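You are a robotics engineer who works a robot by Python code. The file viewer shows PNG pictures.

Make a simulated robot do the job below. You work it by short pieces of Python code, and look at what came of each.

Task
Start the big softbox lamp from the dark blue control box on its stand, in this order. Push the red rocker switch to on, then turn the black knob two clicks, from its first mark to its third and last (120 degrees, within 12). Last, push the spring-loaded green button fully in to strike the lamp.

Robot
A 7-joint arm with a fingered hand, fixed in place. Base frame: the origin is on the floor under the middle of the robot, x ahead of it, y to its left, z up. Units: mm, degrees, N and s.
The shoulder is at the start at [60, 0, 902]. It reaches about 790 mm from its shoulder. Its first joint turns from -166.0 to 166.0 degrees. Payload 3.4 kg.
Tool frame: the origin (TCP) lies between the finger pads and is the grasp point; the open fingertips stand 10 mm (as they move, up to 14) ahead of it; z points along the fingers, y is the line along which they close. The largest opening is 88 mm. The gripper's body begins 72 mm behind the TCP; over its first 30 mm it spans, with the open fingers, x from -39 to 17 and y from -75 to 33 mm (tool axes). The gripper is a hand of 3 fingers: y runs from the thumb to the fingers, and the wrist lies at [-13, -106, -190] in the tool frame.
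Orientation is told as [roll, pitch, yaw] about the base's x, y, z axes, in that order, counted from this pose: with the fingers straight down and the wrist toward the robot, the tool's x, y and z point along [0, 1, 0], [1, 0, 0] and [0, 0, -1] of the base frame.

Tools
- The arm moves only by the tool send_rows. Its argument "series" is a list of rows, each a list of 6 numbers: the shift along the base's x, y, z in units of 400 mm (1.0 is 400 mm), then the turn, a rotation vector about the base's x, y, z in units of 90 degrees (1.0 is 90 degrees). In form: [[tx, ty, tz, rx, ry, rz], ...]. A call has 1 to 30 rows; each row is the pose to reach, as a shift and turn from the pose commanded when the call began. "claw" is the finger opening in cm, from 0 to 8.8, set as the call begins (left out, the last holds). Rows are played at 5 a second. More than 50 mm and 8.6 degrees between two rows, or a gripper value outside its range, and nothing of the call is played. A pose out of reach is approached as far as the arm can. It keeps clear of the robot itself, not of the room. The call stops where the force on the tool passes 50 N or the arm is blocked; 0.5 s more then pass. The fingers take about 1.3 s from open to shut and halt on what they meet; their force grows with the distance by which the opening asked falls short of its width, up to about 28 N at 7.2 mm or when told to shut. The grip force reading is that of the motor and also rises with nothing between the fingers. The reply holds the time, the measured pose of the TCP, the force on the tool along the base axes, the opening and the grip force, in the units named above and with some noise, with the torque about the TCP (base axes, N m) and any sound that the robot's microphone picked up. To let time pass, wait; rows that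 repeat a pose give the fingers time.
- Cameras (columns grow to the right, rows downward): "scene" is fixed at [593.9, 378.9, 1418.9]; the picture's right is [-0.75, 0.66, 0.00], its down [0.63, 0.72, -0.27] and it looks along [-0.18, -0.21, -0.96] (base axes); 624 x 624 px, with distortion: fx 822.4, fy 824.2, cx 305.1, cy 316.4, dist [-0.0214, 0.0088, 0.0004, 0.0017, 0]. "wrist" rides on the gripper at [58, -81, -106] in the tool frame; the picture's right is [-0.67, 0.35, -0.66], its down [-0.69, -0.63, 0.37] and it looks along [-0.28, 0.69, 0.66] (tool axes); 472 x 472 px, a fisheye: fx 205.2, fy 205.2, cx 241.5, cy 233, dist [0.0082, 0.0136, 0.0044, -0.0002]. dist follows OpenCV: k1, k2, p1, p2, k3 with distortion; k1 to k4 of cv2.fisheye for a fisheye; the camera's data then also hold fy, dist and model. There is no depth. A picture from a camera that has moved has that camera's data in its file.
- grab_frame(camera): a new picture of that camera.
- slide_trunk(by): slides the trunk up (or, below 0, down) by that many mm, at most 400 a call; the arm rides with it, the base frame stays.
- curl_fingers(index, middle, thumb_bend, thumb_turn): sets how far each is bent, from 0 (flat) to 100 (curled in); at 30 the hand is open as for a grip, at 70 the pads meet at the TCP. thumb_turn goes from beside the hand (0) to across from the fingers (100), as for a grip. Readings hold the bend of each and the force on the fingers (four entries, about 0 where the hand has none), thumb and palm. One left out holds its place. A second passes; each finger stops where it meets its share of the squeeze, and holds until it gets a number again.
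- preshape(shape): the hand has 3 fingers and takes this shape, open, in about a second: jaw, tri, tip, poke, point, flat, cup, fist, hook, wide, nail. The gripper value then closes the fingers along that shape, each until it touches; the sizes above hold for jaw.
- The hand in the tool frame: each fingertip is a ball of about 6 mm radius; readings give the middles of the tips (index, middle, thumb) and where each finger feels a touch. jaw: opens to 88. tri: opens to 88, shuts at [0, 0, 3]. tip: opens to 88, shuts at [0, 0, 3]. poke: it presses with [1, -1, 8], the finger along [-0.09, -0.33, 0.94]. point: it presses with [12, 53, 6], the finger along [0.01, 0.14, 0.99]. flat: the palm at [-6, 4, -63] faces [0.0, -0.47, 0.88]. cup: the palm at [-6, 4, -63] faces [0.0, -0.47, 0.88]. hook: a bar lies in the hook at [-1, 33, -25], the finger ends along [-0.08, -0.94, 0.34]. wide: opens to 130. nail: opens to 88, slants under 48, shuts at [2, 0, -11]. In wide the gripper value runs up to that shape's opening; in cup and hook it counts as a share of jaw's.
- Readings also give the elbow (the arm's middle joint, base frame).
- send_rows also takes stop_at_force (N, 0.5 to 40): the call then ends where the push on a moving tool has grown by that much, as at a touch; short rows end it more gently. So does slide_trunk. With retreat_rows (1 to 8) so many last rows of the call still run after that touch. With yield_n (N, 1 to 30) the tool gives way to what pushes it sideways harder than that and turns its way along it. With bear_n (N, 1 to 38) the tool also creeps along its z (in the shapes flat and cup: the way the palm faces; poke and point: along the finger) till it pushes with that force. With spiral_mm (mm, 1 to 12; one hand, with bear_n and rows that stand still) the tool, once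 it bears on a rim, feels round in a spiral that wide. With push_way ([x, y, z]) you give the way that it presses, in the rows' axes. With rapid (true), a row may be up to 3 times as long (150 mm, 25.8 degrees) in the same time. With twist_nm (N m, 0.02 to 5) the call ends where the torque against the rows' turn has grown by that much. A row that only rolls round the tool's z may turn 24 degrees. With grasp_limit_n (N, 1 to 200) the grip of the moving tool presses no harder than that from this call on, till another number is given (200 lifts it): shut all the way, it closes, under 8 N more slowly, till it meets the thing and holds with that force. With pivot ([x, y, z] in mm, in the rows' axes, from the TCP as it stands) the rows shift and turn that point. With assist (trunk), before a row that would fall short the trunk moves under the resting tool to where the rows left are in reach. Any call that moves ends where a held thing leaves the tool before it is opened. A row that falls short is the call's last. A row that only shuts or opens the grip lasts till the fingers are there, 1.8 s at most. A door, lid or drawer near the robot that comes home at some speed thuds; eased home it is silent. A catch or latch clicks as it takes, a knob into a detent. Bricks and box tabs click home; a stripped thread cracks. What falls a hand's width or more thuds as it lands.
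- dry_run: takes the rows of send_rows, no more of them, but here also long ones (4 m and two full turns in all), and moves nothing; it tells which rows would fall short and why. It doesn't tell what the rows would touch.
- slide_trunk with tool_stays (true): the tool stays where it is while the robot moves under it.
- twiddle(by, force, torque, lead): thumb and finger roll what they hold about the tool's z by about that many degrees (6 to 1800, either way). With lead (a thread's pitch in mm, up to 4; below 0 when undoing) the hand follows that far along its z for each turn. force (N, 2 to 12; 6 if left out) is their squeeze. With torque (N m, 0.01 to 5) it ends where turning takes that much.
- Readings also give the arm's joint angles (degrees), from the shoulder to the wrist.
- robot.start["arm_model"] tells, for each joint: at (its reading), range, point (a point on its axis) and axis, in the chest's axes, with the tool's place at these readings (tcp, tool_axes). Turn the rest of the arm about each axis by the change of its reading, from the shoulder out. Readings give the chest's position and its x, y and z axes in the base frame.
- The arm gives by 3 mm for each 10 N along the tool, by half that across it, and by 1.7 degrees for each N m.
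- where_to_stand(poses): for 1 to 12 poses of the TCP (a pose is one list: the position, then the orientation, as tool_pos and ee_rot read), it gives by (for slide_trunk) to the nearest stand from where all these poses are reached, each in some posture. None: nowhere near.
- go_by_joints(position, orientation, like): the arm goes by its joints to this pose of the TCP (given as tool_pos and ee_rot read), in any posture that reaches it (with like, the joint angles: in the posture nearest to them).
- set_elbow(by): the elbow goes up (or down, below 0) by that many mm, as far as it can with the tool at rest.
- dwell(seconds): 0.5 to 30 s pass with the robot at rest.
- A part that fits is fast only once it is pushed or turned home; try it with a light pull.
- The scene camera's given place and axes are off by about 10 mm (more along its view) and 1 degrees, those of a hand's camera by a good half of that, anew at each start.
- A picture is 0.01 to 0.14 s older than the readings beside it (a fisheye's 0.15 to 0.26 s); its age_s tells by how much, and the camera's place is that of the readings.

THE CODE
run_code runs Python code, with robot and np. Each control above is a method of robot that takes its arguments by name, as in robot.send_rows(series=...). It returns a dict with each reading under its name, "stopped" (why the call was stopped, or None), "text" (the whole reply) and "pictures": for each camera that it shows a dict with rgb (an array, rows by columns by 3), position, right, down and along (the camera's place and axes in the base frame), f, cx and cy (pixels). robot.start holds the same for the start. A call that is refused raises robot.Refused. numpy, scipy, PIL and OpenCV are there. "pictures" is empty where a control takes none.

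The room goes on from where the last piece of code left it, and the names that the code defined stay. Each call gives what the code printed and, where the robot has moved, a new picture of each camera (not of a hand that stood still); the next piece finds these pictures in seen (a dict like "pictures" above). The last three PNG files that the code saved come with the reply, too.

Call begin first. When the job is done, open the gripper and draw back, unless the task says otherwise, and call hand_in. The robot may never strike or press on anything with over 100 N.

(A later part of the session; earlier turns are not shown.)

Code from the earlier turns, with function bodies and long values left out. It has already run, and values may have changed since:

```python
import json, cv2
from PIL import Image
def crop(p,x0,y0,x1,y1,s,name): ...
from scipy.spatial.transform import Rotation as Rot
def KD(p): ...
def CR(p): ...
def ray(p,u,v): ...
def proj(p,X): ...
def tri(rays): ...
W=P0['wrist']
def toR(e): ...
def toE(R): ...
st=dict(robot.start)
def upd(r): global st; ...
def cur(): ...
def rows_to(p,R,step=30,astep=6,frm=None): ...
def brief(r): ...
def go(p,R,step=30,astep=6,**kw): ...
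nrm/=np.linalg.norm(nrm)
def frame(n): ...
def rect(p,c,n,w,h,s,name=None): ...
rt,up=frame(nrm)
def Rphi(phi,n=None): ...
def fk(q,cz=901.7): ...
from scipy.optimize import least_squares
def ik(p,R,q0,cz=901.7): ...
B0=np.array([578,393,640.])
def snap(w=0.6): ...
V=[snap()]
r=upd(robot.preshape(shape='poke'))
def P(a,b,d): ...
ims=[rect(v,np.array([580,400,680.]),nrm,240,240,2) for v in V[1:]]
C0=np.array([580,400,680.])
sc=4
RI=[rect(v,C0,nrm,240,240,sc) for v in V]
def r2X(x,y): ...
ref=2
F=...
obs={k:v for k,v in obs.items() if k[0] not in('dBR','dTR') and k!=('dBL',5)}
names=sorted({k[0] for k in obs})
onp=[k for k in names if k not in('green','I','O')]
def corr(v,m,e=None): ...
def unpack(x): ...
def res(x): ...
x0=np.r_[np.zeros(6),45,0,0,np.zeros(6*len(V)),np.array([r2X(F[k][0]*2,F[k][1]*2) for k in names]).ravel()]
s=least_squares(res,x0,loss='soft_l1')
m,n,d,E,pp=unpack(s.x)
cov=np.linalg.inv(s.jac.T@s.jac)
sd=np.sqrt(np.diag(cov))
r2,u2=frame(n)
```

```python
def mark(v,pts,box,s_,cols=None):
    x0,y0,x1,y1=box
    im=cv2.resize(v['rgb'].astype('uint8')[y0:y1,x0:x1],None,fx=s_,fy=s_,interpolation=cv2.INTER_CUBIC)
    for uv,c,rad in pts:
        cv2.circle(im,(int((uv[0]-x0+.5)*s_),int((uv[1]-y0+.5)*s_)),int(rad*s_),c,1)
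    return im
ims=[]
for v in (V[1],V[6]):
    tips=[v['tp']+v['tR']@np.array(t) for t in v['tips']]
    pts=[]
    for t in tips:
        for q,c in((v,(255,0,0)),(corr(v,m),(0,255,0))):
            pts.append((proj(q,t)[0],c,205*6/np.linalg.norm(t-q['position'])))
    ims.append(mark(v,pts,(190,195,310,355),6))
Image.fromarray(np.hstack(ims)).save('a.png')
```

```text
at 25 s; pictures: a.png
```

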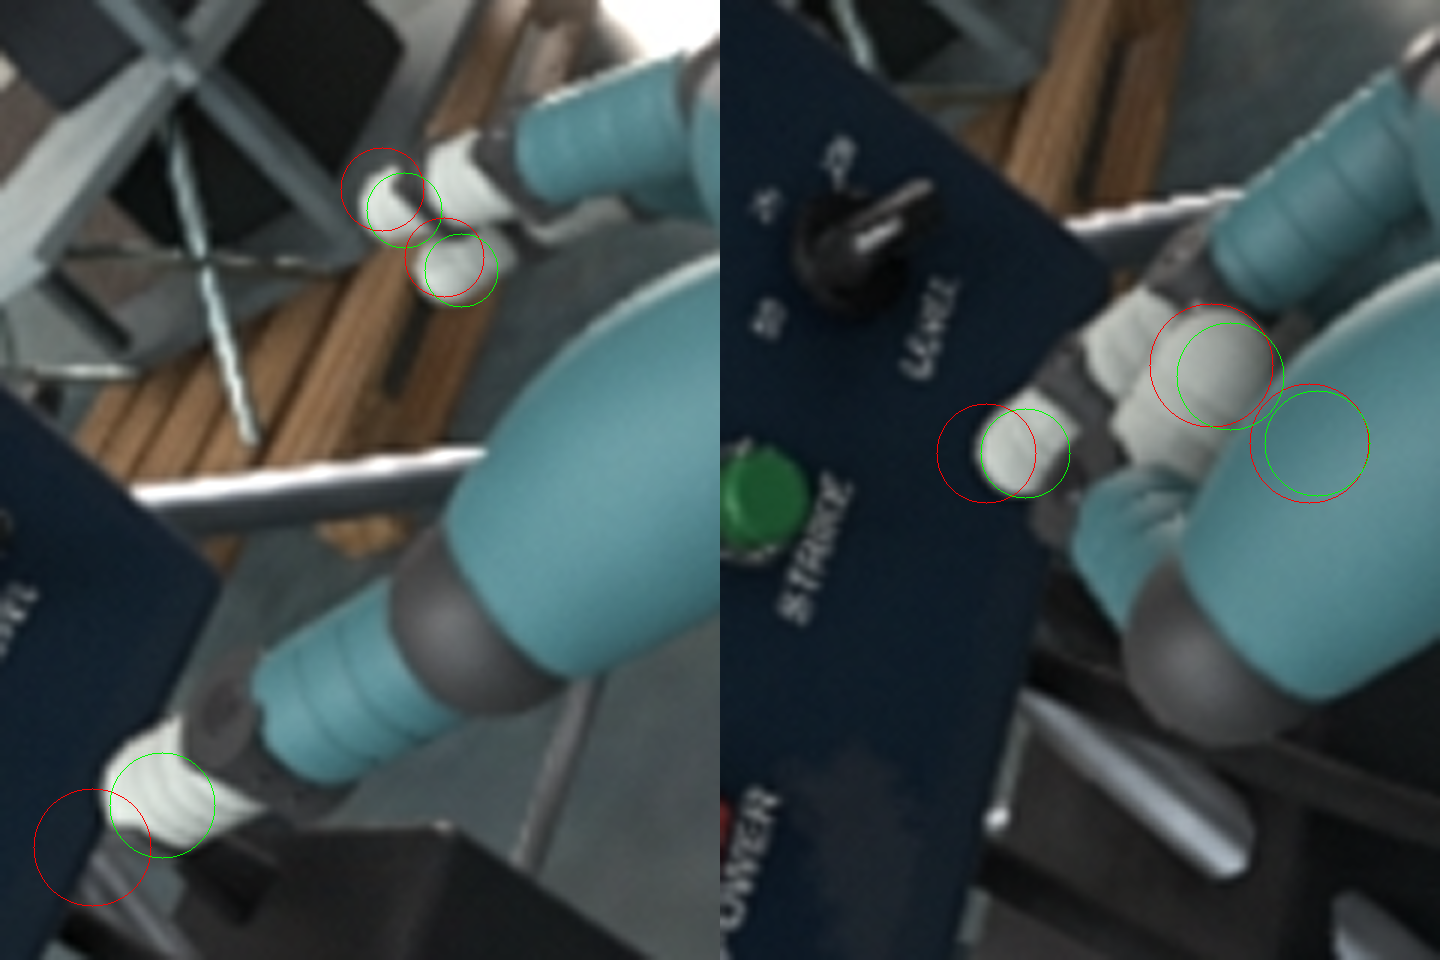

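```python
mc=m.copy();N=np.array([np.cos(np.radians(44.9)),np.sin(np.radians(44.9)),0]);RT,UP=frame(N)
O=C0+N*3.1
def PP(a,b,h): return O+RT*a+UP*b-N*h
def loc(X): X=np.array(X)-O;return np.array([X@RT,X@UP,-X@N])
fdir=np.array([-.09,-.33,.94]);fdir/=np.linalg.norm(fdir)
ax=np.cross(fdir,[0,0,1.]);Ral=Rot.from_rotvec(ax/np.linalg.norm(ax)*np.arccos(fdir[2])).as_matrix()
Rp=Rphi(140,N)@Ral
print(Rp@fdir,N)
tip=np.array(st['fingertips'][0]);print(tip)
def tiploc(r=None):
    r=st if r is None else r
    return [loc(np.array(r['tool_pos'])+toR(r['ee_rot'])@np.array(t)) for t in r['fingertips']]
tg=PP(-67.6,-31.5,11+6+30)-Rp@tip
print(ik(tg,Rp,np.array(st['joint angles']),772))
print(robot.dry_run(series=rows_to(tg,Rp))['text'])
go(tg,Rp,step=15,astep=5);v=snap();V.append(v);print(tiploc())
rect(corr(v,mc),PP(0,-20,0),N,240,160,5,'a.png');
```

```text
[ 0.71  0.71 -0.  ] [0.71 0.71 0.  ]
[2.5 1.4 2.8]
(array([-14.26, 100.92,  98.03,  82.02,  24.16, -98.97,  34.43]), np.float64(0.009741654615821596))
every row is in reach
fingertips at the last pose, as now bent (base frame): [[501.0, 418.0, 648.0], [459.0, 407.0, 653.0], [469.0, 400.0, 660.0]]
{'time_s': 27.3, 'tool_pos': [498.0, 419.1, 650.0], 'ee_rot': [73.7, 47.4, -74.4], 'ft_force': [0.4, -1.6, 0.3], 'wrist_torque': [-0.01, -0.01, 0.01], 'gripper_width': 0.1, 'joint angles': [-14.2, 101.0, 98.0, 82.0, 24.1, -98.8, 35.0], 'elbow': [303.1, 96.0, 729.4], 'stopped': None}
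[array([-67.54, -29.84,  46.13]), array([-89.58, -25.65,  82.65]), array([-78.73, -19.23,  81.14])]
at 28 s; pictures: scene, wrist, a.png
```

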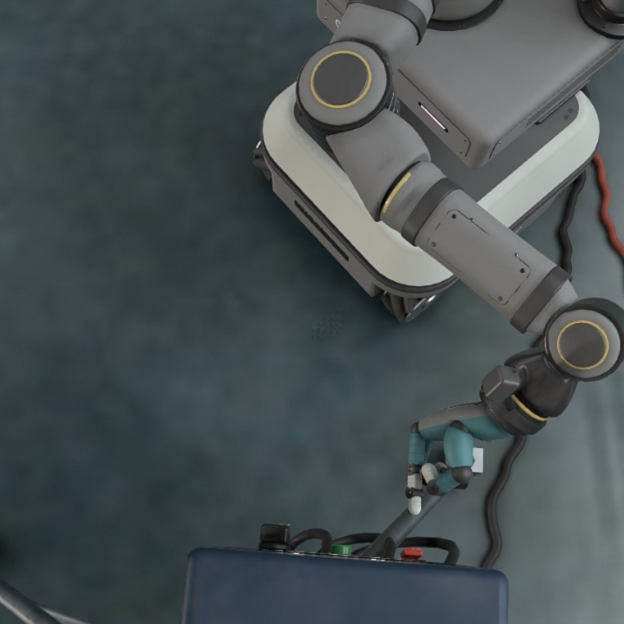

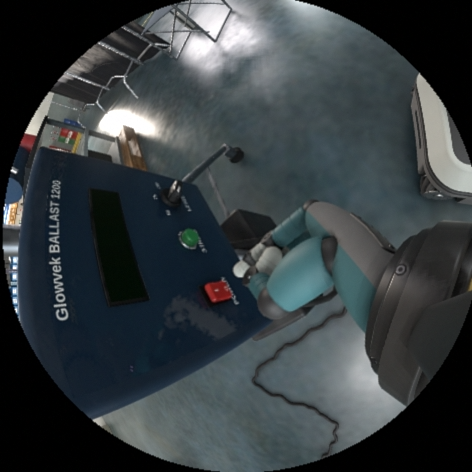

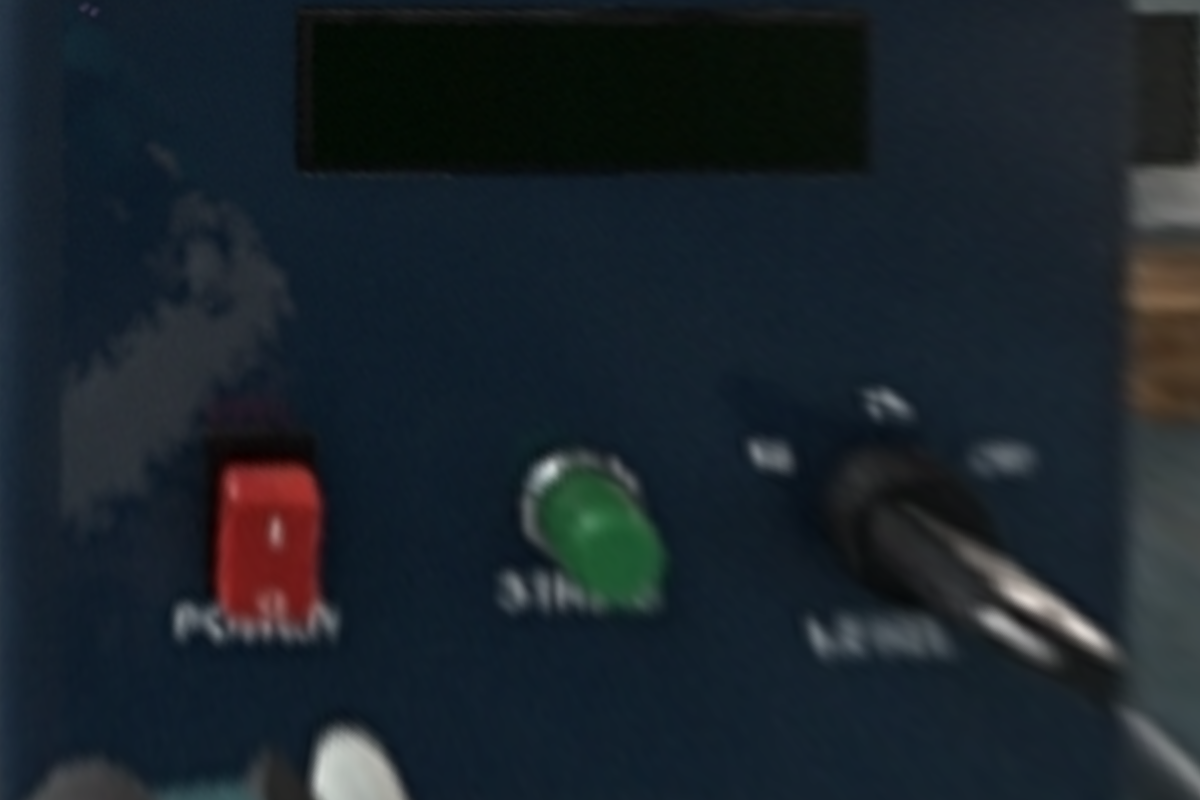

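```python
tip=np.array([1.7,1.5,2.6])
def tipl(): p,R=cur();return loc(p+R@tip)
def shift(dv,n=1,**kw):
    dv=np.array(dv,float)
    return upd(robot.send_rows(series=[list(np.r_[dv*i/n/400,0,0,0]) for i in range(1,n+1)],**kw))
def Fl(r): f=np.array(r['ft_force']);return np.array([f@RT,f@UP,-f@N])
def snd(r): return [l for l in r['text'].split('\n') if 'sound' in l.lower() or 'click' in l.lower() or 'heard' in l.lower()]
upd(robot.dwell(seconds=.5));print(tipl())
shift(PP(-67.6,-32,22)-PP(*tipl()),8,stop_at_force=3);print(st['stopped'],tipl())
for i in range(14):
    r=shift(N*1.0,1,stop_at_force=8);s1=snd(r);stp=r['stopped']
    r=upd(robot.dwell(seconds=.5));print(i,tipl(),Fl(r),r['finger forces'],s1,snd(r),stp)
    if Fl(r)[2]>7 or s1 or snd(r) or stp: break
print(r['text'])
```

```text
[-68.14 -30.39  46.27]
None [-68.96 -33.99  22.73]
0 [-68.19 -33.59  21.67] [-0.28  0.    0.14] [0.0, 0.0, 0.1, 0.1, 0.0, 0.0] [] [] None
1 [-68.12 -33.59  21.74] [-0.57  0.8  -0.71] [0.0, 0.0, 0.0, 0.0, 0.0, 0.1] [] [] None
2 [-67.06 -32.99  20.11] [-0.92  0.4   0.21] [0.1, 0.0, 0.1, 0.1, 0.1, 0.1] [] [] None
3 [-67.77 -32.79  18.69] [-0.21 -0.5  -0.35] [0.0, 0.0, 0.0, 0.0, 0.1, 0.0] [] [] None
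4 [-68.62 -31.49  16.85] [ 0.28 -0.4   0.42] [0.0, 0.0, 0.1, 0.1, 0.0, 0.0] [] [] None
5 [-68.34 -34.79  16.57] [ 0.21 -0.1   0.07] [0.0, 0.1, 0.0, 0.0, 0.0, 0.1] [] [] None
6 [-68.34 -34.69  16.57] [0.   0.8  0.42] [0.1, 0.0, 0.0, 0.0, 0.0, 0.1] [] [] None
7 [-68.83 -34.69  15.09] [-0.71  0.1   1.13] [1.1, 0.0, 0.1, 0.1, 0.1, 0.0] [] [] None
8 [-68.48 -34.09  14.59] [0.78 0.1  3.46] [3.5, 0.0, 0.1, 0.0, 0.1, 0.0] [] [] None
9 [-69.05 -34.19  13.6 ] [0.78 0.4  2.9 ] [3.4, 0.0, 0.0, 0.1, 0.0, 0.0] [] ['heard: click'] None
time_s: 41.5
tool_pos: [520.5, 442.3, 646.3]
ee_rot: [73.7, 47.4, -74.1]
ft_force: [-1.5, -2.6, 0.4]
mean force: [-1.92, -2.84, 0.31]
wrist_torque: [-0.02, 0.01, 0.0]
gripper_width: 0.1
gripper_force: 0.2
shape: poke
bend: [71.0, 93.0, 100.0, 100.0]
finger forces: [3.4, 0.0, 0.0, 0.1, 0.0, 0.0]
fingertips: [[2.1, 0.7, 2.9], [-7.8, -2.7, -38.6], [4.4, -1.5, -35.3]]
touch: [[-3.5, 1.8, 8.2], -, -]
joint angles: [-20.0, 99.5, 98.1, 69.8, 24.7, -92.8, 32.9]
elbow: [291.4, 120.4, 737.6]
trunk travel left (down, up): [-250.0, 340.0]
chest position: [-0.4, 1.0, 773.8]
chest axes: [[1.0, 0.0, 0.0003], [0.0, 1.0, -0.001], [-0.0003, 0.001, 1.0]]
heard: click
at 42 s; pictures: scene, wrist
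```

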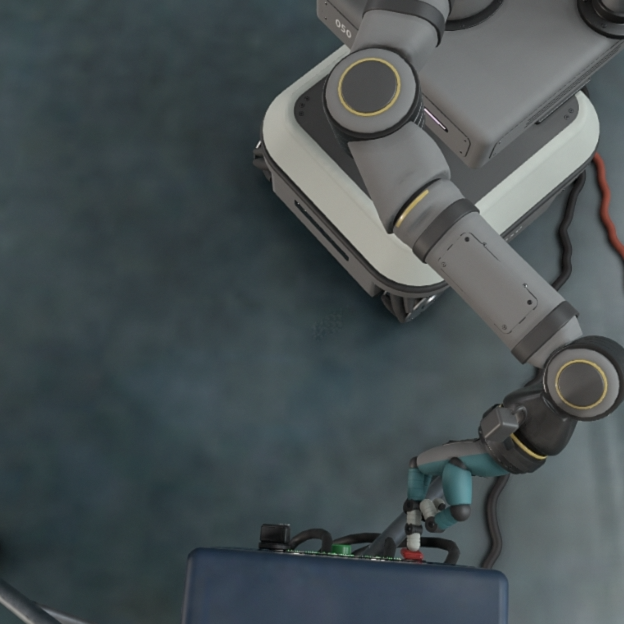

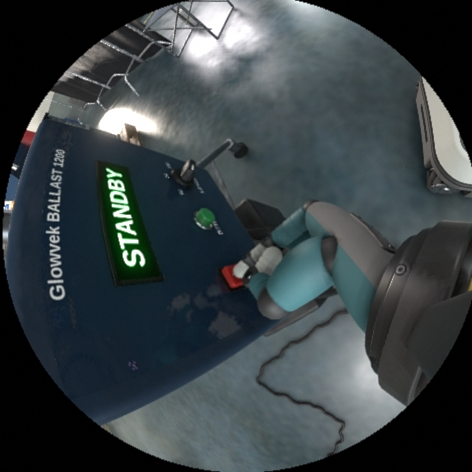

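```python
for i in range(3):
    r=shift(N*1.0,1,stop_at_force=8);s1=snd(r);stp=r['stopped']
    r=upd(robot.dwell(seconds=.5));print(i,tipl(),Fl(r),r['finger forces'],s1,snd(r),stp)
    if r['finger forces'][0]>5: break
r=shift(-N*60,6);print(snd(r))
v=snap();V.append(v);print(tipl())
rect(corr(v,mc),PP(0,0,0),N,240,180,5,'a.png');
```

```text
0 [-69.19 -33.89  13.61] [1.28 0.4  4.24] [4.5, 0.0, 0.1, 0.0, 0.0, 0.0] [] [] None
1 [-68.77 -33.8   14.73] [ 1.01 -0.2  10.89] [10.1, 0.0, 0.0, 0.0, 0.0, 0.0] [] [] None
[]
[-69.8  -35.09  69.74]
at 46 s; pictures: scene, wrist, a.png
```

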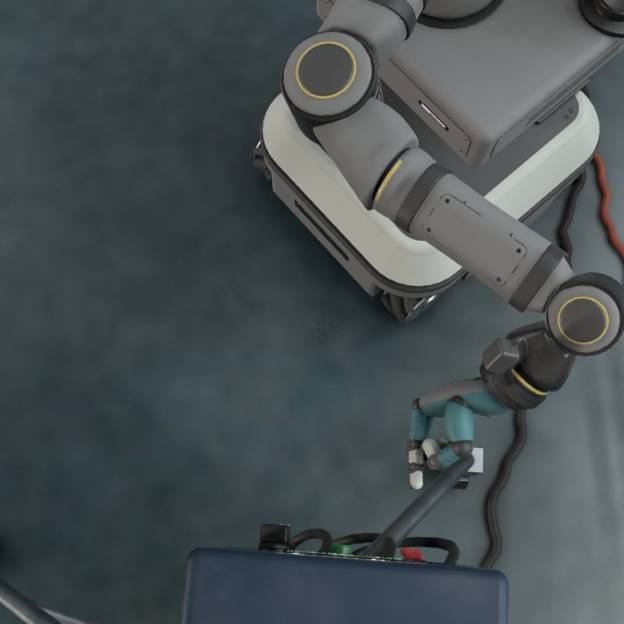

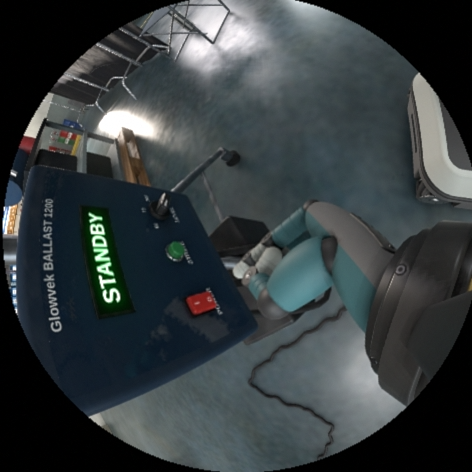

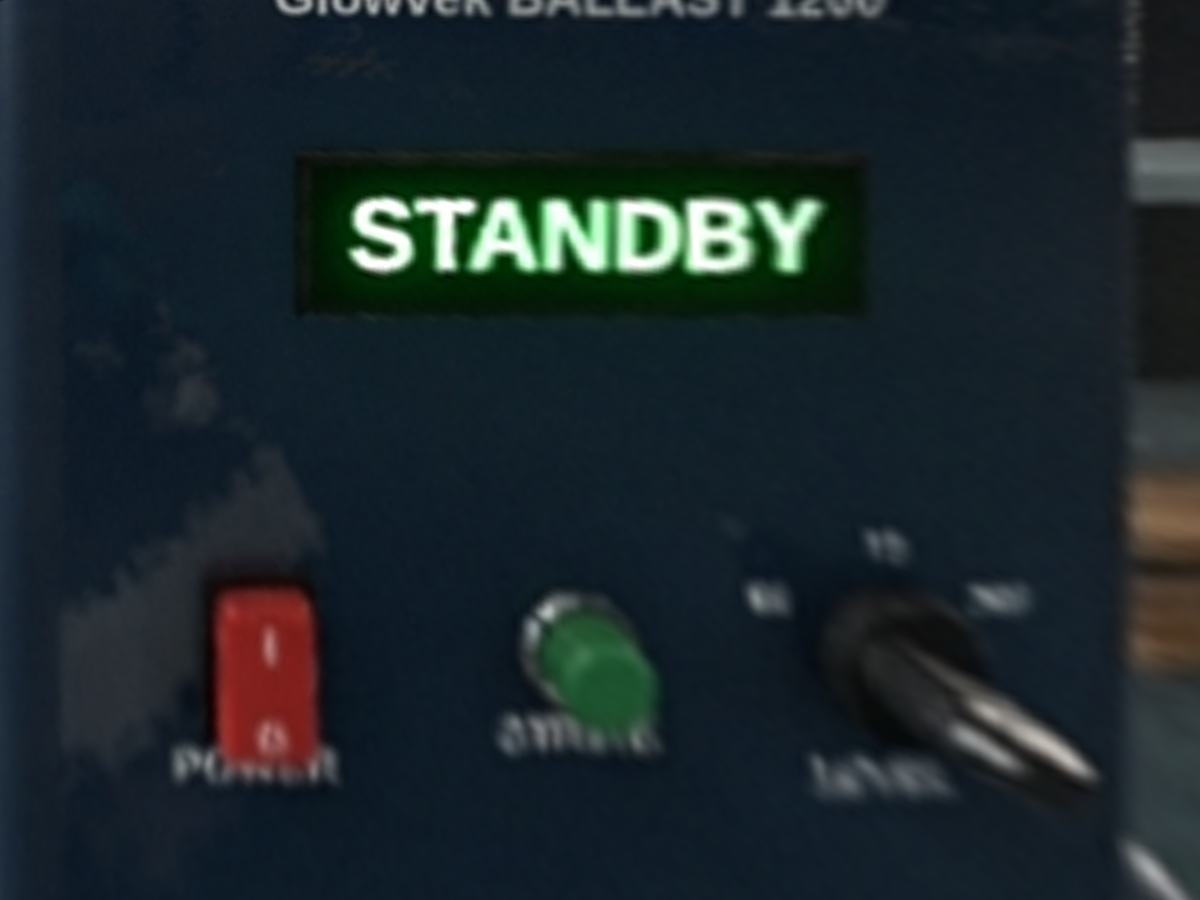

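```python
KA,KB=58.3,-40.6
tg=PP(KA,KB,75);Rk=Rphi(30,N)
print(robot.dry_run(series=rows_to(tg,Rk))['text'])
go(PP(20,-40,85),Rphi(90,N));
r=upd(robot.preshape(shape='jaw'))
r=upd(robot.send_rows(series=[[0]*6]*3,claw=3.2));print(r['fingertips'],r['gripper_width'])
go(tg,Rk)
v=snap();V.append(v);print(loc(cur()[0]),tiploc())
ims=[rect(corr(q,mc),PP(KA,KB,24),N,60,60,8) for q in [V[1],V[2],V[3],V[4],V[5],V[6],V[8],V[9]]]
for im in ims:
    cv2.line(im,(240,0),(240,480),(255,255,0),1);cv2.line(im,(0,240),(480,240),(255,255,0),1)
im=np.vstack([np.hstack(ims[:4]),np.hstack(ims[4:])])
Image.fromarray((255*(im/255.)**0.6).astype('uint8')).save('a.png')
```

```text
every row is in reach
fingertips at the last pose, as now bent (base frame): [[571.0, 309.0, 642.0], [547.0, 274.0, 634.0], [542.0, 285.0, 641.0]]
{'time_s': 48.3, 'tool_pos': [536.1, 325.9, 641.9], 'ee_rot': [90.1, -0.1, -45.2], 'ft_force': [0.2, -0.5, -0.1], 'wrist_torque': [0.0, 0.05, -0.02], 'gripper_width': 0.1, 'joint angles': [7.9, 85.3, 60.9, 104.6, -3.8, -88.7, 29.4], 'elbow': [324.0, -4.8, 788.6], 'stopped': None}
[[4.7, 22.8, 2.9], [-9.0, 22.0, 3.1], [0.4, -22.3, 1.7]] 32.8
{'time_s': 53.6, 'tool_pos': [572.2, 310.1, 637.9], 'ee_rot': [89.4, -60.0, -44.6], 'ft_force': [-0.5, 0.1, 0.3], 'wrist_torque': [-0.03, -0.04, -0.03], 'gripper_width': 32.8, 'joint angles': [-4.5, 80.7, 31.4, 85.3, -26.5, -95.9, 11.0], 'elbow': [320.6, 38.7, 792.4], 'stopped': None}
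[ 58.24 -42.1   72.01] [array([ 65.58, -20.02,  68.99]), array([ 77.04, -27.57,  68.86]), array([ 46.74, -61.45,  70.01])]
at 54 s; pictures: scene, wrist, a.png
```

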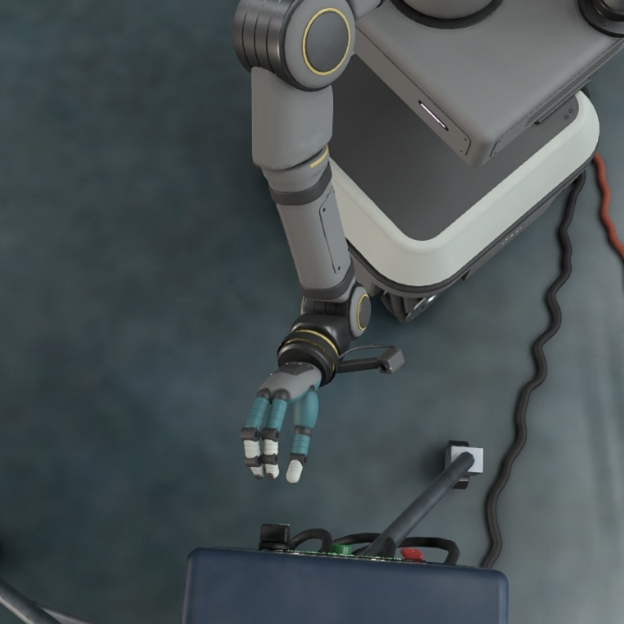

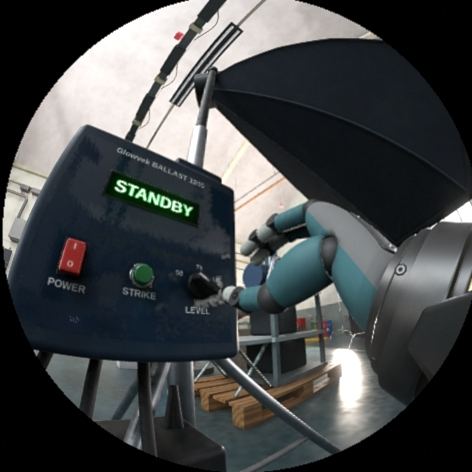

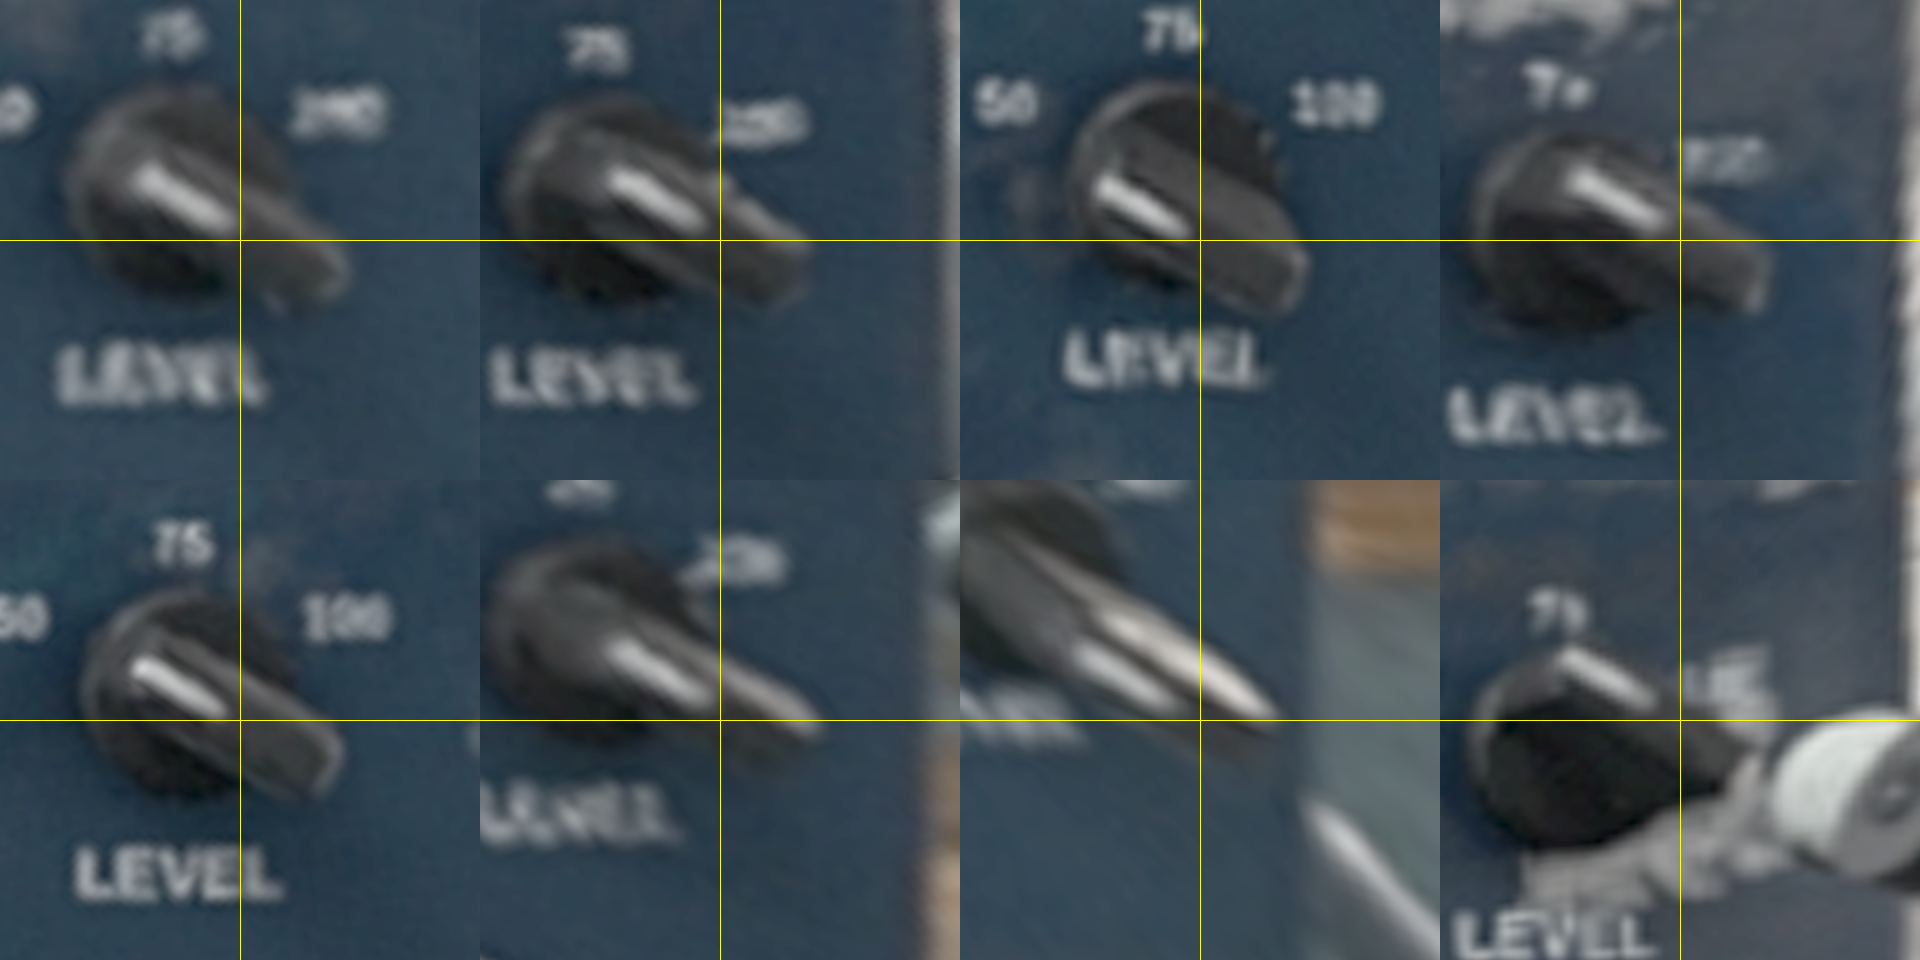

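```python
# panel-label based pose refinement
refv=corr(V[2],mc,E[2]);LAB={k:loc(pp[k]) for k in ['POWER','STRIKE','LEVEL','50','75','BALL','Glow']}
TM={k:rect(refv,pp[k],N,F[k][2]+.25,F[k][3]+.25,4) for k in LAB}
def refine(v,thr=.75,verbose=False):
    q=corr(v,mc);ob=[]
    for k in LAB:
        im=rect(q,pp[k],N,F[k][2]+.25+12,F[k][3]+.25+12,4)
        rs=cv2.matchTemplate(im,TM[k],cv2.TM_CCOEFF_NORMED);_,mx,_,l=cv2.minMaxLoc(rs)
        da,db=(l[0]-24)/4,-(l[1]-24)/4
        if verbose: print(k,da,db,round(mx,2))
        if mx>thr: ob.append((pp[k],proj(q,pp[k]+RT*da+UP*db)[0]))
    def mk(e):
        dR=Rot.from_rotvec(e[3:],degrees=True).as_matrix();w=dict(q)
        w['position']=v['tp']+e[:3]+dR@(q['position']-v['tp']);w['right'],w['down'],w['along']=(dR@CR(q)).T
        w['tp']=v['tp']+e[:3];w['tR']=dR@v['tR'];return w
    f=lambda e: np.r_[np.concatenate([(proj(mk(e),X)[0]-uv)/.25 for X,uv in ob]),e[:3]/1.2,e[3:]/.25]
    s=least_squares(f,np.zeros(6),loss='soft_l1');w=mk(s.x);w['e']=s.x;w['nob']=len(ob);return w
Q=[refine(v) for v in V]
for q in Q: print(q['e'],q['nob'])
# pointer centroid
rays=[]
for i in [0,1,2,3,4,5,6,9]:
    q=Q[i];im=rect(q,PP(KA-7,KB+4.5,23.5),N,20,14,8).astype(float).mean(2)
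    w=np.clip(im-(im.max()+np.median(im))/2,0,None);yy,xx=np.mgrid[:w.shape[0],:w.shape[1]]
    cx,cy=(w*xx).sum()/w.sum(),(w*yy).sum()/w.sum()
    C=np.cov(np.stack([xx.ravel(),yy.ravel()]),aweights=w.ravel());ev,evec=np.linalg.eigh(C)
    X=PP(KA-7+(cx-80)/8,KB+4.5-(cy-56)/8,23.5);dd=X-q['position'];rays.append((q['position'],dd/np.linalg.norm(dd)))
    print(i,loc(X),np.degrees(np.arctan(evec[1,1]/evec[0,1])))
X,e=tri(rays);print(loc(X),e)
hh=loc(X)[2]
ims=[rect(Q[i],PP(KA,KB,h_),N,40,40,10) for h_ in (hh,5) for i in (2,3,5,9)]
for im in ims:
    cv2.line(im,(200,0),(200,400),(255,255,0),1);cv2.line(im,(0,200),(400,200),(255,255,0),1);cv2.circle(im,(200,200),140,(255,0,0),1)
im=np.vstack([np.hstack(ims[:4]),np.hstack(ims[4:])])
Image.fromarray((255*(im/255.)**0.6).astype('uint8')).save('a.png')
```

```text
[ 0.02  0.31  0.06  0.01 -0.03  0.02] 7
[-0.13  0.74 -0.06 -0.04 -0.01  0.02] 7
[-0.15 -0.38 -0.14 -0.01 -0.   -0.04] 7
[ 0.18  0.02  0.74 -0.04 -0.07 -0.03] 5
[-0.37 -0.04  0.04 -0.09  0.04 -0.07] 7
[-0.08 -0.28  0.81 -0.05 -0.05 -0.05] 5
[ 0.3   0.38 -0.61 -0.04  0.1  -0.04] 7
[ 0.21 -0.81  1.75 -0.03 -0.13 -0.01] 5
[ 0.5  -0.6   0.27  0.03 -0.08 -0.16] 6
[ 0.53 -1.23 -0.88 -0.06 -0.07 -0.18] 7
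0 [ 49.76 -35.13  23.5 ] 30.983993329977363
1 [ 49.93 -35.13  23.5 ] 30.09339564099716
2 [ 49.7  -34.83  23.5 ] 28.965895762817905
3 [ 50.16 -35.23  23.5 ] 30.12794471790578
4 [ 50.09 -35.08  23.5 ] 25.850897146281078
5 [ 49.45 -34.88  23.5 ] 29.430476609896406
6 [ 49.88 -34.89  23.5 ] 30.593795256776914
9 [ 50.16 -35.3   23.5 ] 28.538735505494664
[ 49.92 -35.07  23.45] [0.2, 0.1, 0.3, 0.3, 0.2, 0.5, 0.2, 0.3]
at 54 s; pictures: a.png
```

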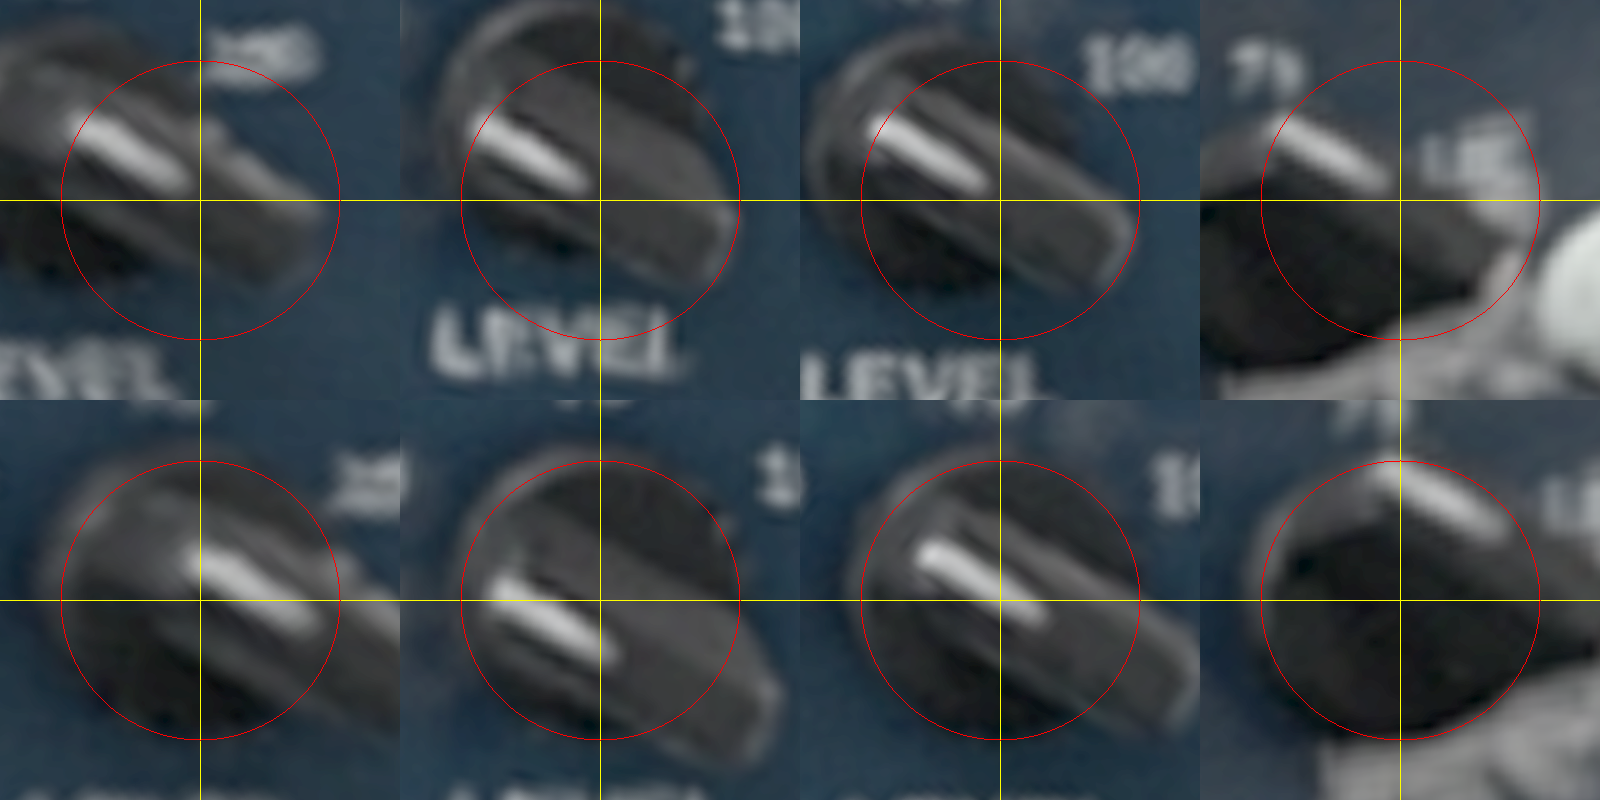

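```python
KA,KB=57.6,-39.6
def roll(R): y=R[:,1];return np.degrees(np.arctan2(y@RT,y@UP))
def where(k=2):
    qs=[refine(snap(.5)) for i in range(k)]
    L=np.mean([loc(q['tp']) for q in qs],0);Rm=Rot.from_matrix([q['tR'] for q in qs]).mean().as_matrix()
    print('vis',L,'read',np.mean([loc(q['tp']-q['e'][:3]) for q in qs],0),'roll',round(roll(Rm),1),'tilt',np.degrees([Rm[:,2]@RT,Rm[:,2]@UP]),qs[-1]['nob'])
    return L,Rm,qs[-1]
L,Rm,q=where()
rows=rows_to(PP(KA,KB,36),Rk,step=8,frm=(PP(*L),Rm));r=upd(robot.send_rows(series=rows,stop_at_force=3));print(r['stopped'])
L,Rm,q=where()
rows=rows_to(PP(KA,KB,19.5),Rk,step=3,frm=(PP(*L),Rm));r=upd(robot.send_rows(series=rows,stop_at_force=3));print(r['stopped'])
L,Rm,q=where();print(st['finger forces'],tiploc())
crop(q,170,190,310,330,6,'a.png')
sv=robot.grab_frame(camera='scene')['pictures']['scene'];crop(sv,220,460,360,580,7,'b.png')
```

```text
vis [ 59.43 -42.97  72.75] read [ 58.28 -42.1   72.05] roll 29.9 tilt [ 0.36 -0.46] 7
None
vis [ 56.73 -36.1   37.52] read [ 56.31 -36.05  35.99] roll 30.0 tilt [-0.29  0.06] 7
None
vis [ 57.18 -41.51  18.98] read [ 56.03 -40.95  17.85] roll 30.0 tilt [-0.16  0.11] 6
[0.0, 0.1, 0.0, 0.1, 0.1, 0.1] [array([ 63.35, -18.8 ,  14.93]), array([ 74.81, -26.35,  14.69]), array([ 44.51, -60.24,  15.79])]
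at 61 s; pictures: scene, wrist, a.png, b.png
```

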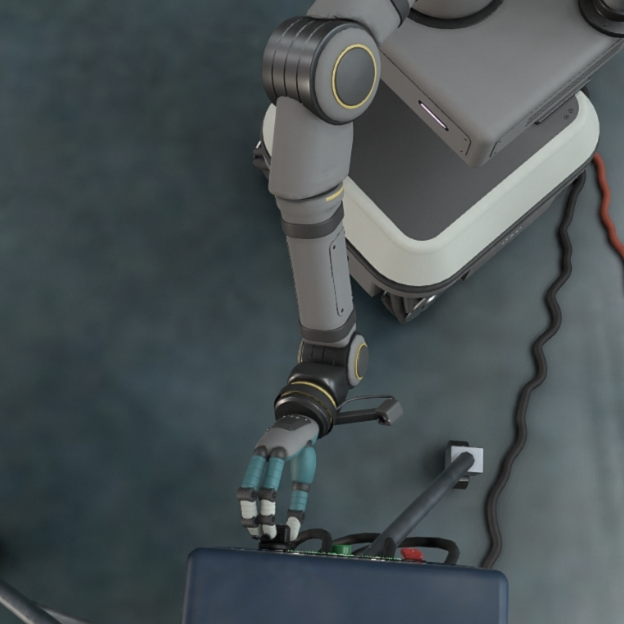

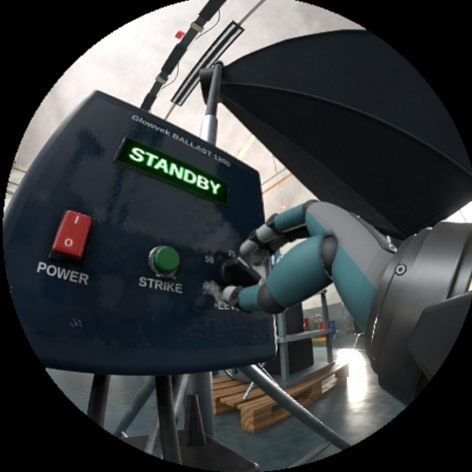

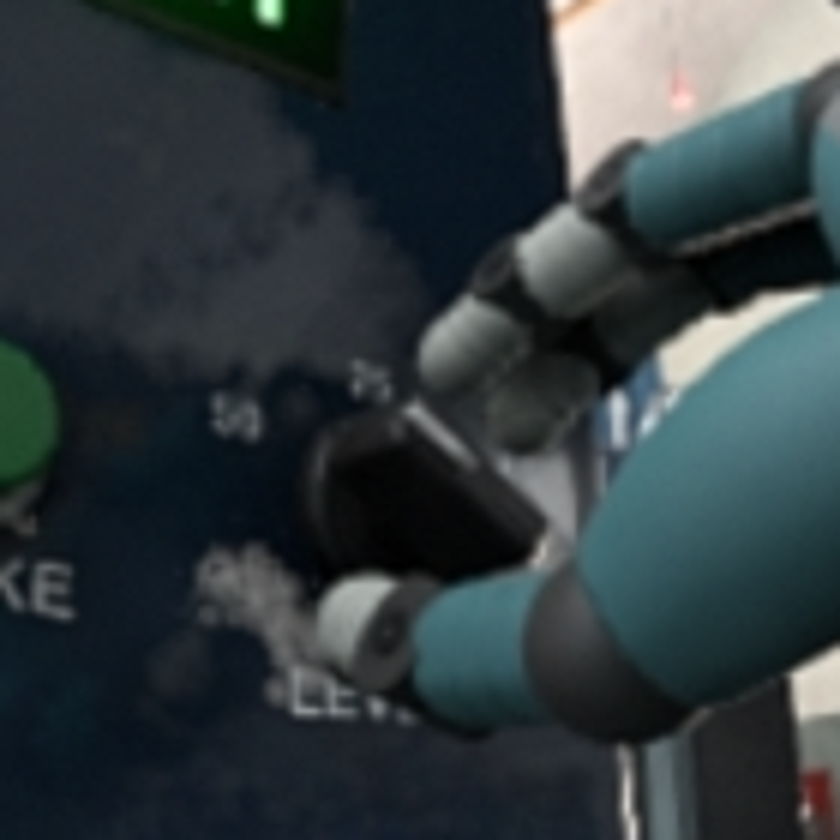

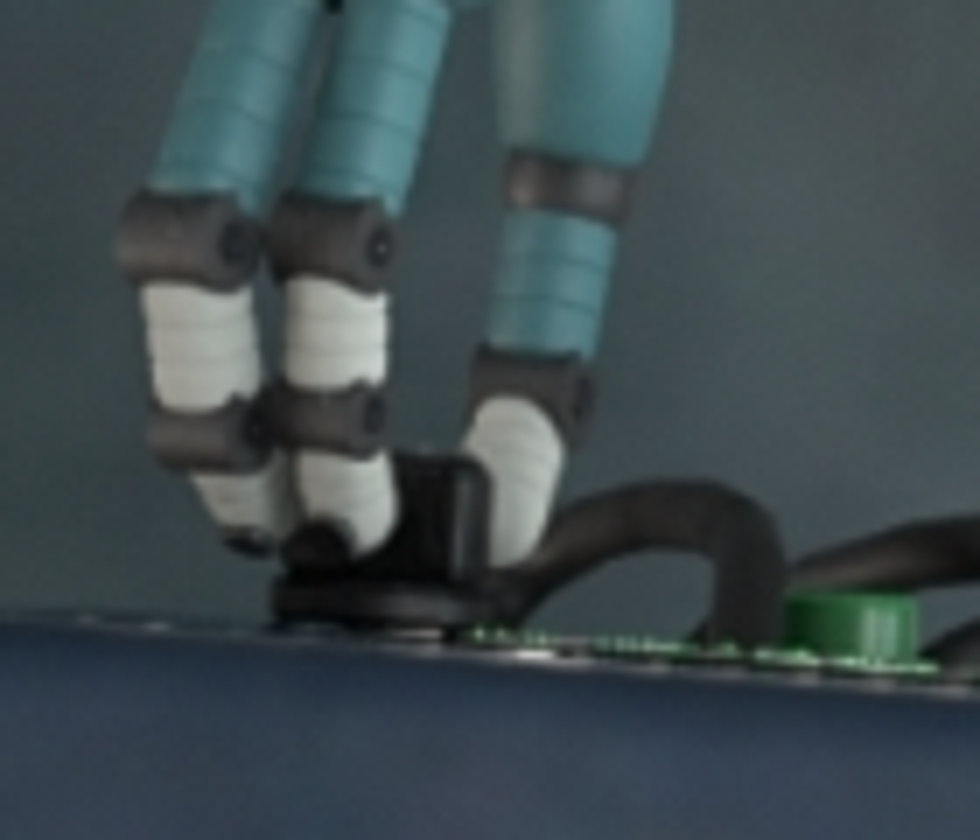

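```python
shift(UP*1.3+RT*.4-N*.5,1);L,Rm,q=where()
r=upd(robot.send_rows(series=[[0]*6]*2,claw=0,grasp_limit_n=14));print(r['text'])
r=upd(robot.dwell(seconds=1));print(r['text'])
L,Rm,q=where()
crop(q,170,190,310,330,6,'a.png')
```

```text
vis [ 57.84 -39.7   20.5 ] read [ 57.09 -40.1   18.91] roll 30.1 tilt [-0.34  0.16] 6
time_s: 64.7
tool_pos: [609.2, 348.7, 640.2]
ee_rot: [90.3, -60.1, -44.9]
ft_force: [0.9, 0.0, 0.6]
mean force: [0.13, 0.03, 0.4]
wrist_torque: [-0.01, -0.03, 0.01]
gripper_width: 8.5
gripper_force: 14.3
shape: jaw
bend: [68.0, 67.0, 66.0, 100.0]
finger forces: [8.1, 4.3, 0.0, 0.0, 11.1, 0.0]
fingertips: [[3.4, 9.0, 2.3], [-10.4, 9.9, 2.8], [-0.1, -8.8, 2.3]]
touch: [[4.2, 5.8, 3.6], [-9.4, 5.9, 3.0], [-0.1, -4.2, 1.9]]
joint angles: [-10.9, 86.8, 32.7, 67.4, -25.2, -86.6, 13.3]
elbow: [312.4, 65.3, 764.2]
joints allow a turn about the tool's z of: [250.0, -290.0]
trunk travel left (down, up): [-250.0, 340.0]
chest position: [0.6, 1.2, 778.2]
chest axes: [[1.0, 0.0, 0.0], [0.0, 1.0, -0.001], [0.0, 0.001, 1.0]]
time_s: 65.7
tool_pos: [607.8, 350.6, 641.0]
ee_rot: [90.3, -60.1, -44.9]
ft_force: [0.6, 0.3, 1.3]
mean force: [0.99, 0.27, 1.47]
wrist_torque: [0.02, -0.04, 0.0]
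gripper_width: 8.6
gripper_force: 14.3
shape: jaw
bend: [68.0, 67.0, 67.0, 100.0]
finger forces: [8.2, 4.4, 0.0, 0.0, 11.3, 0.0]
fingertips: [[5.3, 9.0, 2.1], [-10.3, 8.2, 3.0], [-0.1, -8.8, 2.3]]
touch: [[5.2, 5.8, 2.9], [-10.0, 5.5, 2.8], [0.6, -4.6, 1.6]]
joint angles: [-10.9, 86.8, 32.7, 67.4, -25.2, -86.6, 13.3]
elbow: [312.4, 65.3, 764.2]
trunk travel left (down, up): [-250.0, 340.0]
chest position: [0.6, 1.1, 778.2]
chest axes: [[1.0, 0.0, 0.0], [0.0, 1.0, -0.0009], [0.0, 0.0009, 1.0]]
vis [ 55.32 -38.73  20.35] read [ 54.62 -39.05  18.28] roll 29.9 tilt [-0.31  0.18] 6
at 67 s; pictures: scene, wrist, a.png
```

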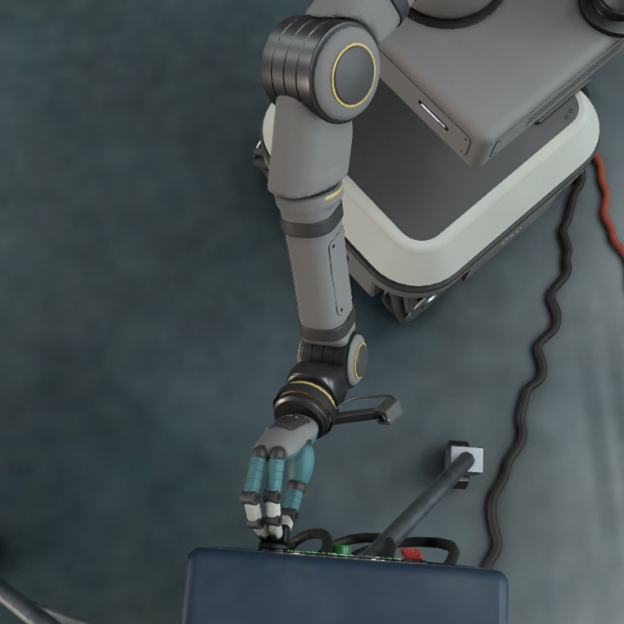

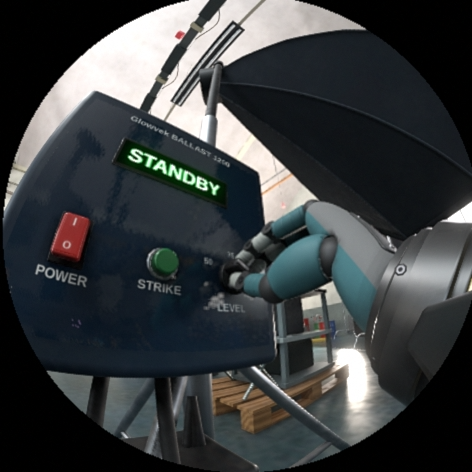

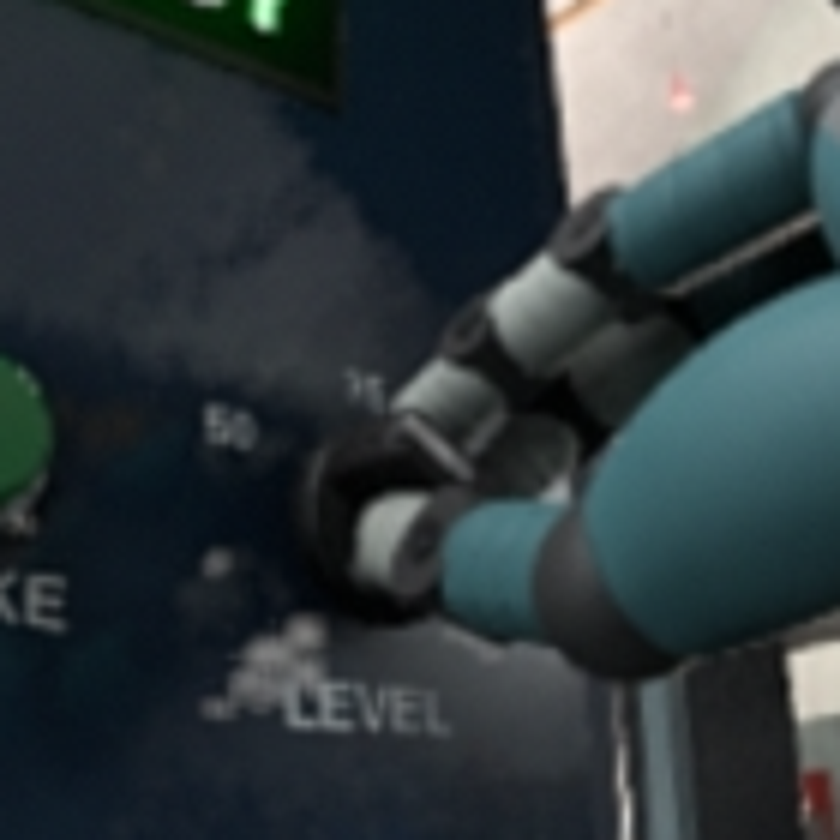

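```python
def turn(a,n=2,**kw):
    return upd(robot.send_rows(series=[list(np.r_[0,0,0,N*a*i/n/90]) for i in range(1,n+1)]+[list(np.r_[0,0,0,N*a/90])]*2,**kw))
def rep(r): print(round(roll(toR(r['ee_rot'])),1),loc(r['tool_pos']),'F',Fl(r),'T',round(float(np.array(r['wrist_torque'])@N),3),r['gripper_width'],r['finger forces'],snd(r),r['stopped'])
tot=0
for i in range(7):
    r=turn(10,2,grasp_limit_n=18,twist_nm=0.6);tot+=10;rep(r)
    if r['stopped'] or np.linalg.norm(r['ft_force'])>10: break
q=refine(snap())
crop(q,170,190,310,330,6,'a.png')
```

```text
39.9 [ 55.11 -38.8   18.21] F [ 0.99 -1.    1.13] T 0.007 6.7 [9.7, 7.8, 0.0, 0.0, 16.9, 0.0] [] None
50.0 [ 57.87 -40.1   18.41] F [-0.56 -0.5   1.13] T -0.028 6.6 [10.3, 6.5, 0.1, 0.0, 17.5, 0.1] [] None
60.0 [ 58.43 -40.2   18.41] F [ 1.34 -0.8  -1.63] T -0.021 7.5 [11.8, 3.9, 0.0, 0.0, 14.3, 0.1] [] None
70.0 [ 57.51 -39.6   18.63] F [ 2.4  -0.1  -2.55] T -0.0 7.6 [10.9, 6.4, 0.0, 0.0, 14.8, 0.1] [] None
80.1 [ 57.73 -39.8   18.41] F [2.83 1.4  0.14] T 0.014 7.4 [11.4, 6.8, 0.1, 0.0, 15.3, 0.1] [] None
90.0 [ 58.01 -39.8   18.41] F [3.11 0.9  0.84] T -0.021 7.4 [11.7, 7.0, 0.1, 0.1, 15.2, 0.1] ['heard: click'] None
100.2 [ 58.29 -39.9   18.41] F [ 5.23  2.9  -0.29] T -0.042 7.5 [11.9, 7.1, 0.1, 0.0, 15.0, 0.1] [] None
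at 74 s; pictures: scene, wrist, a.png
```

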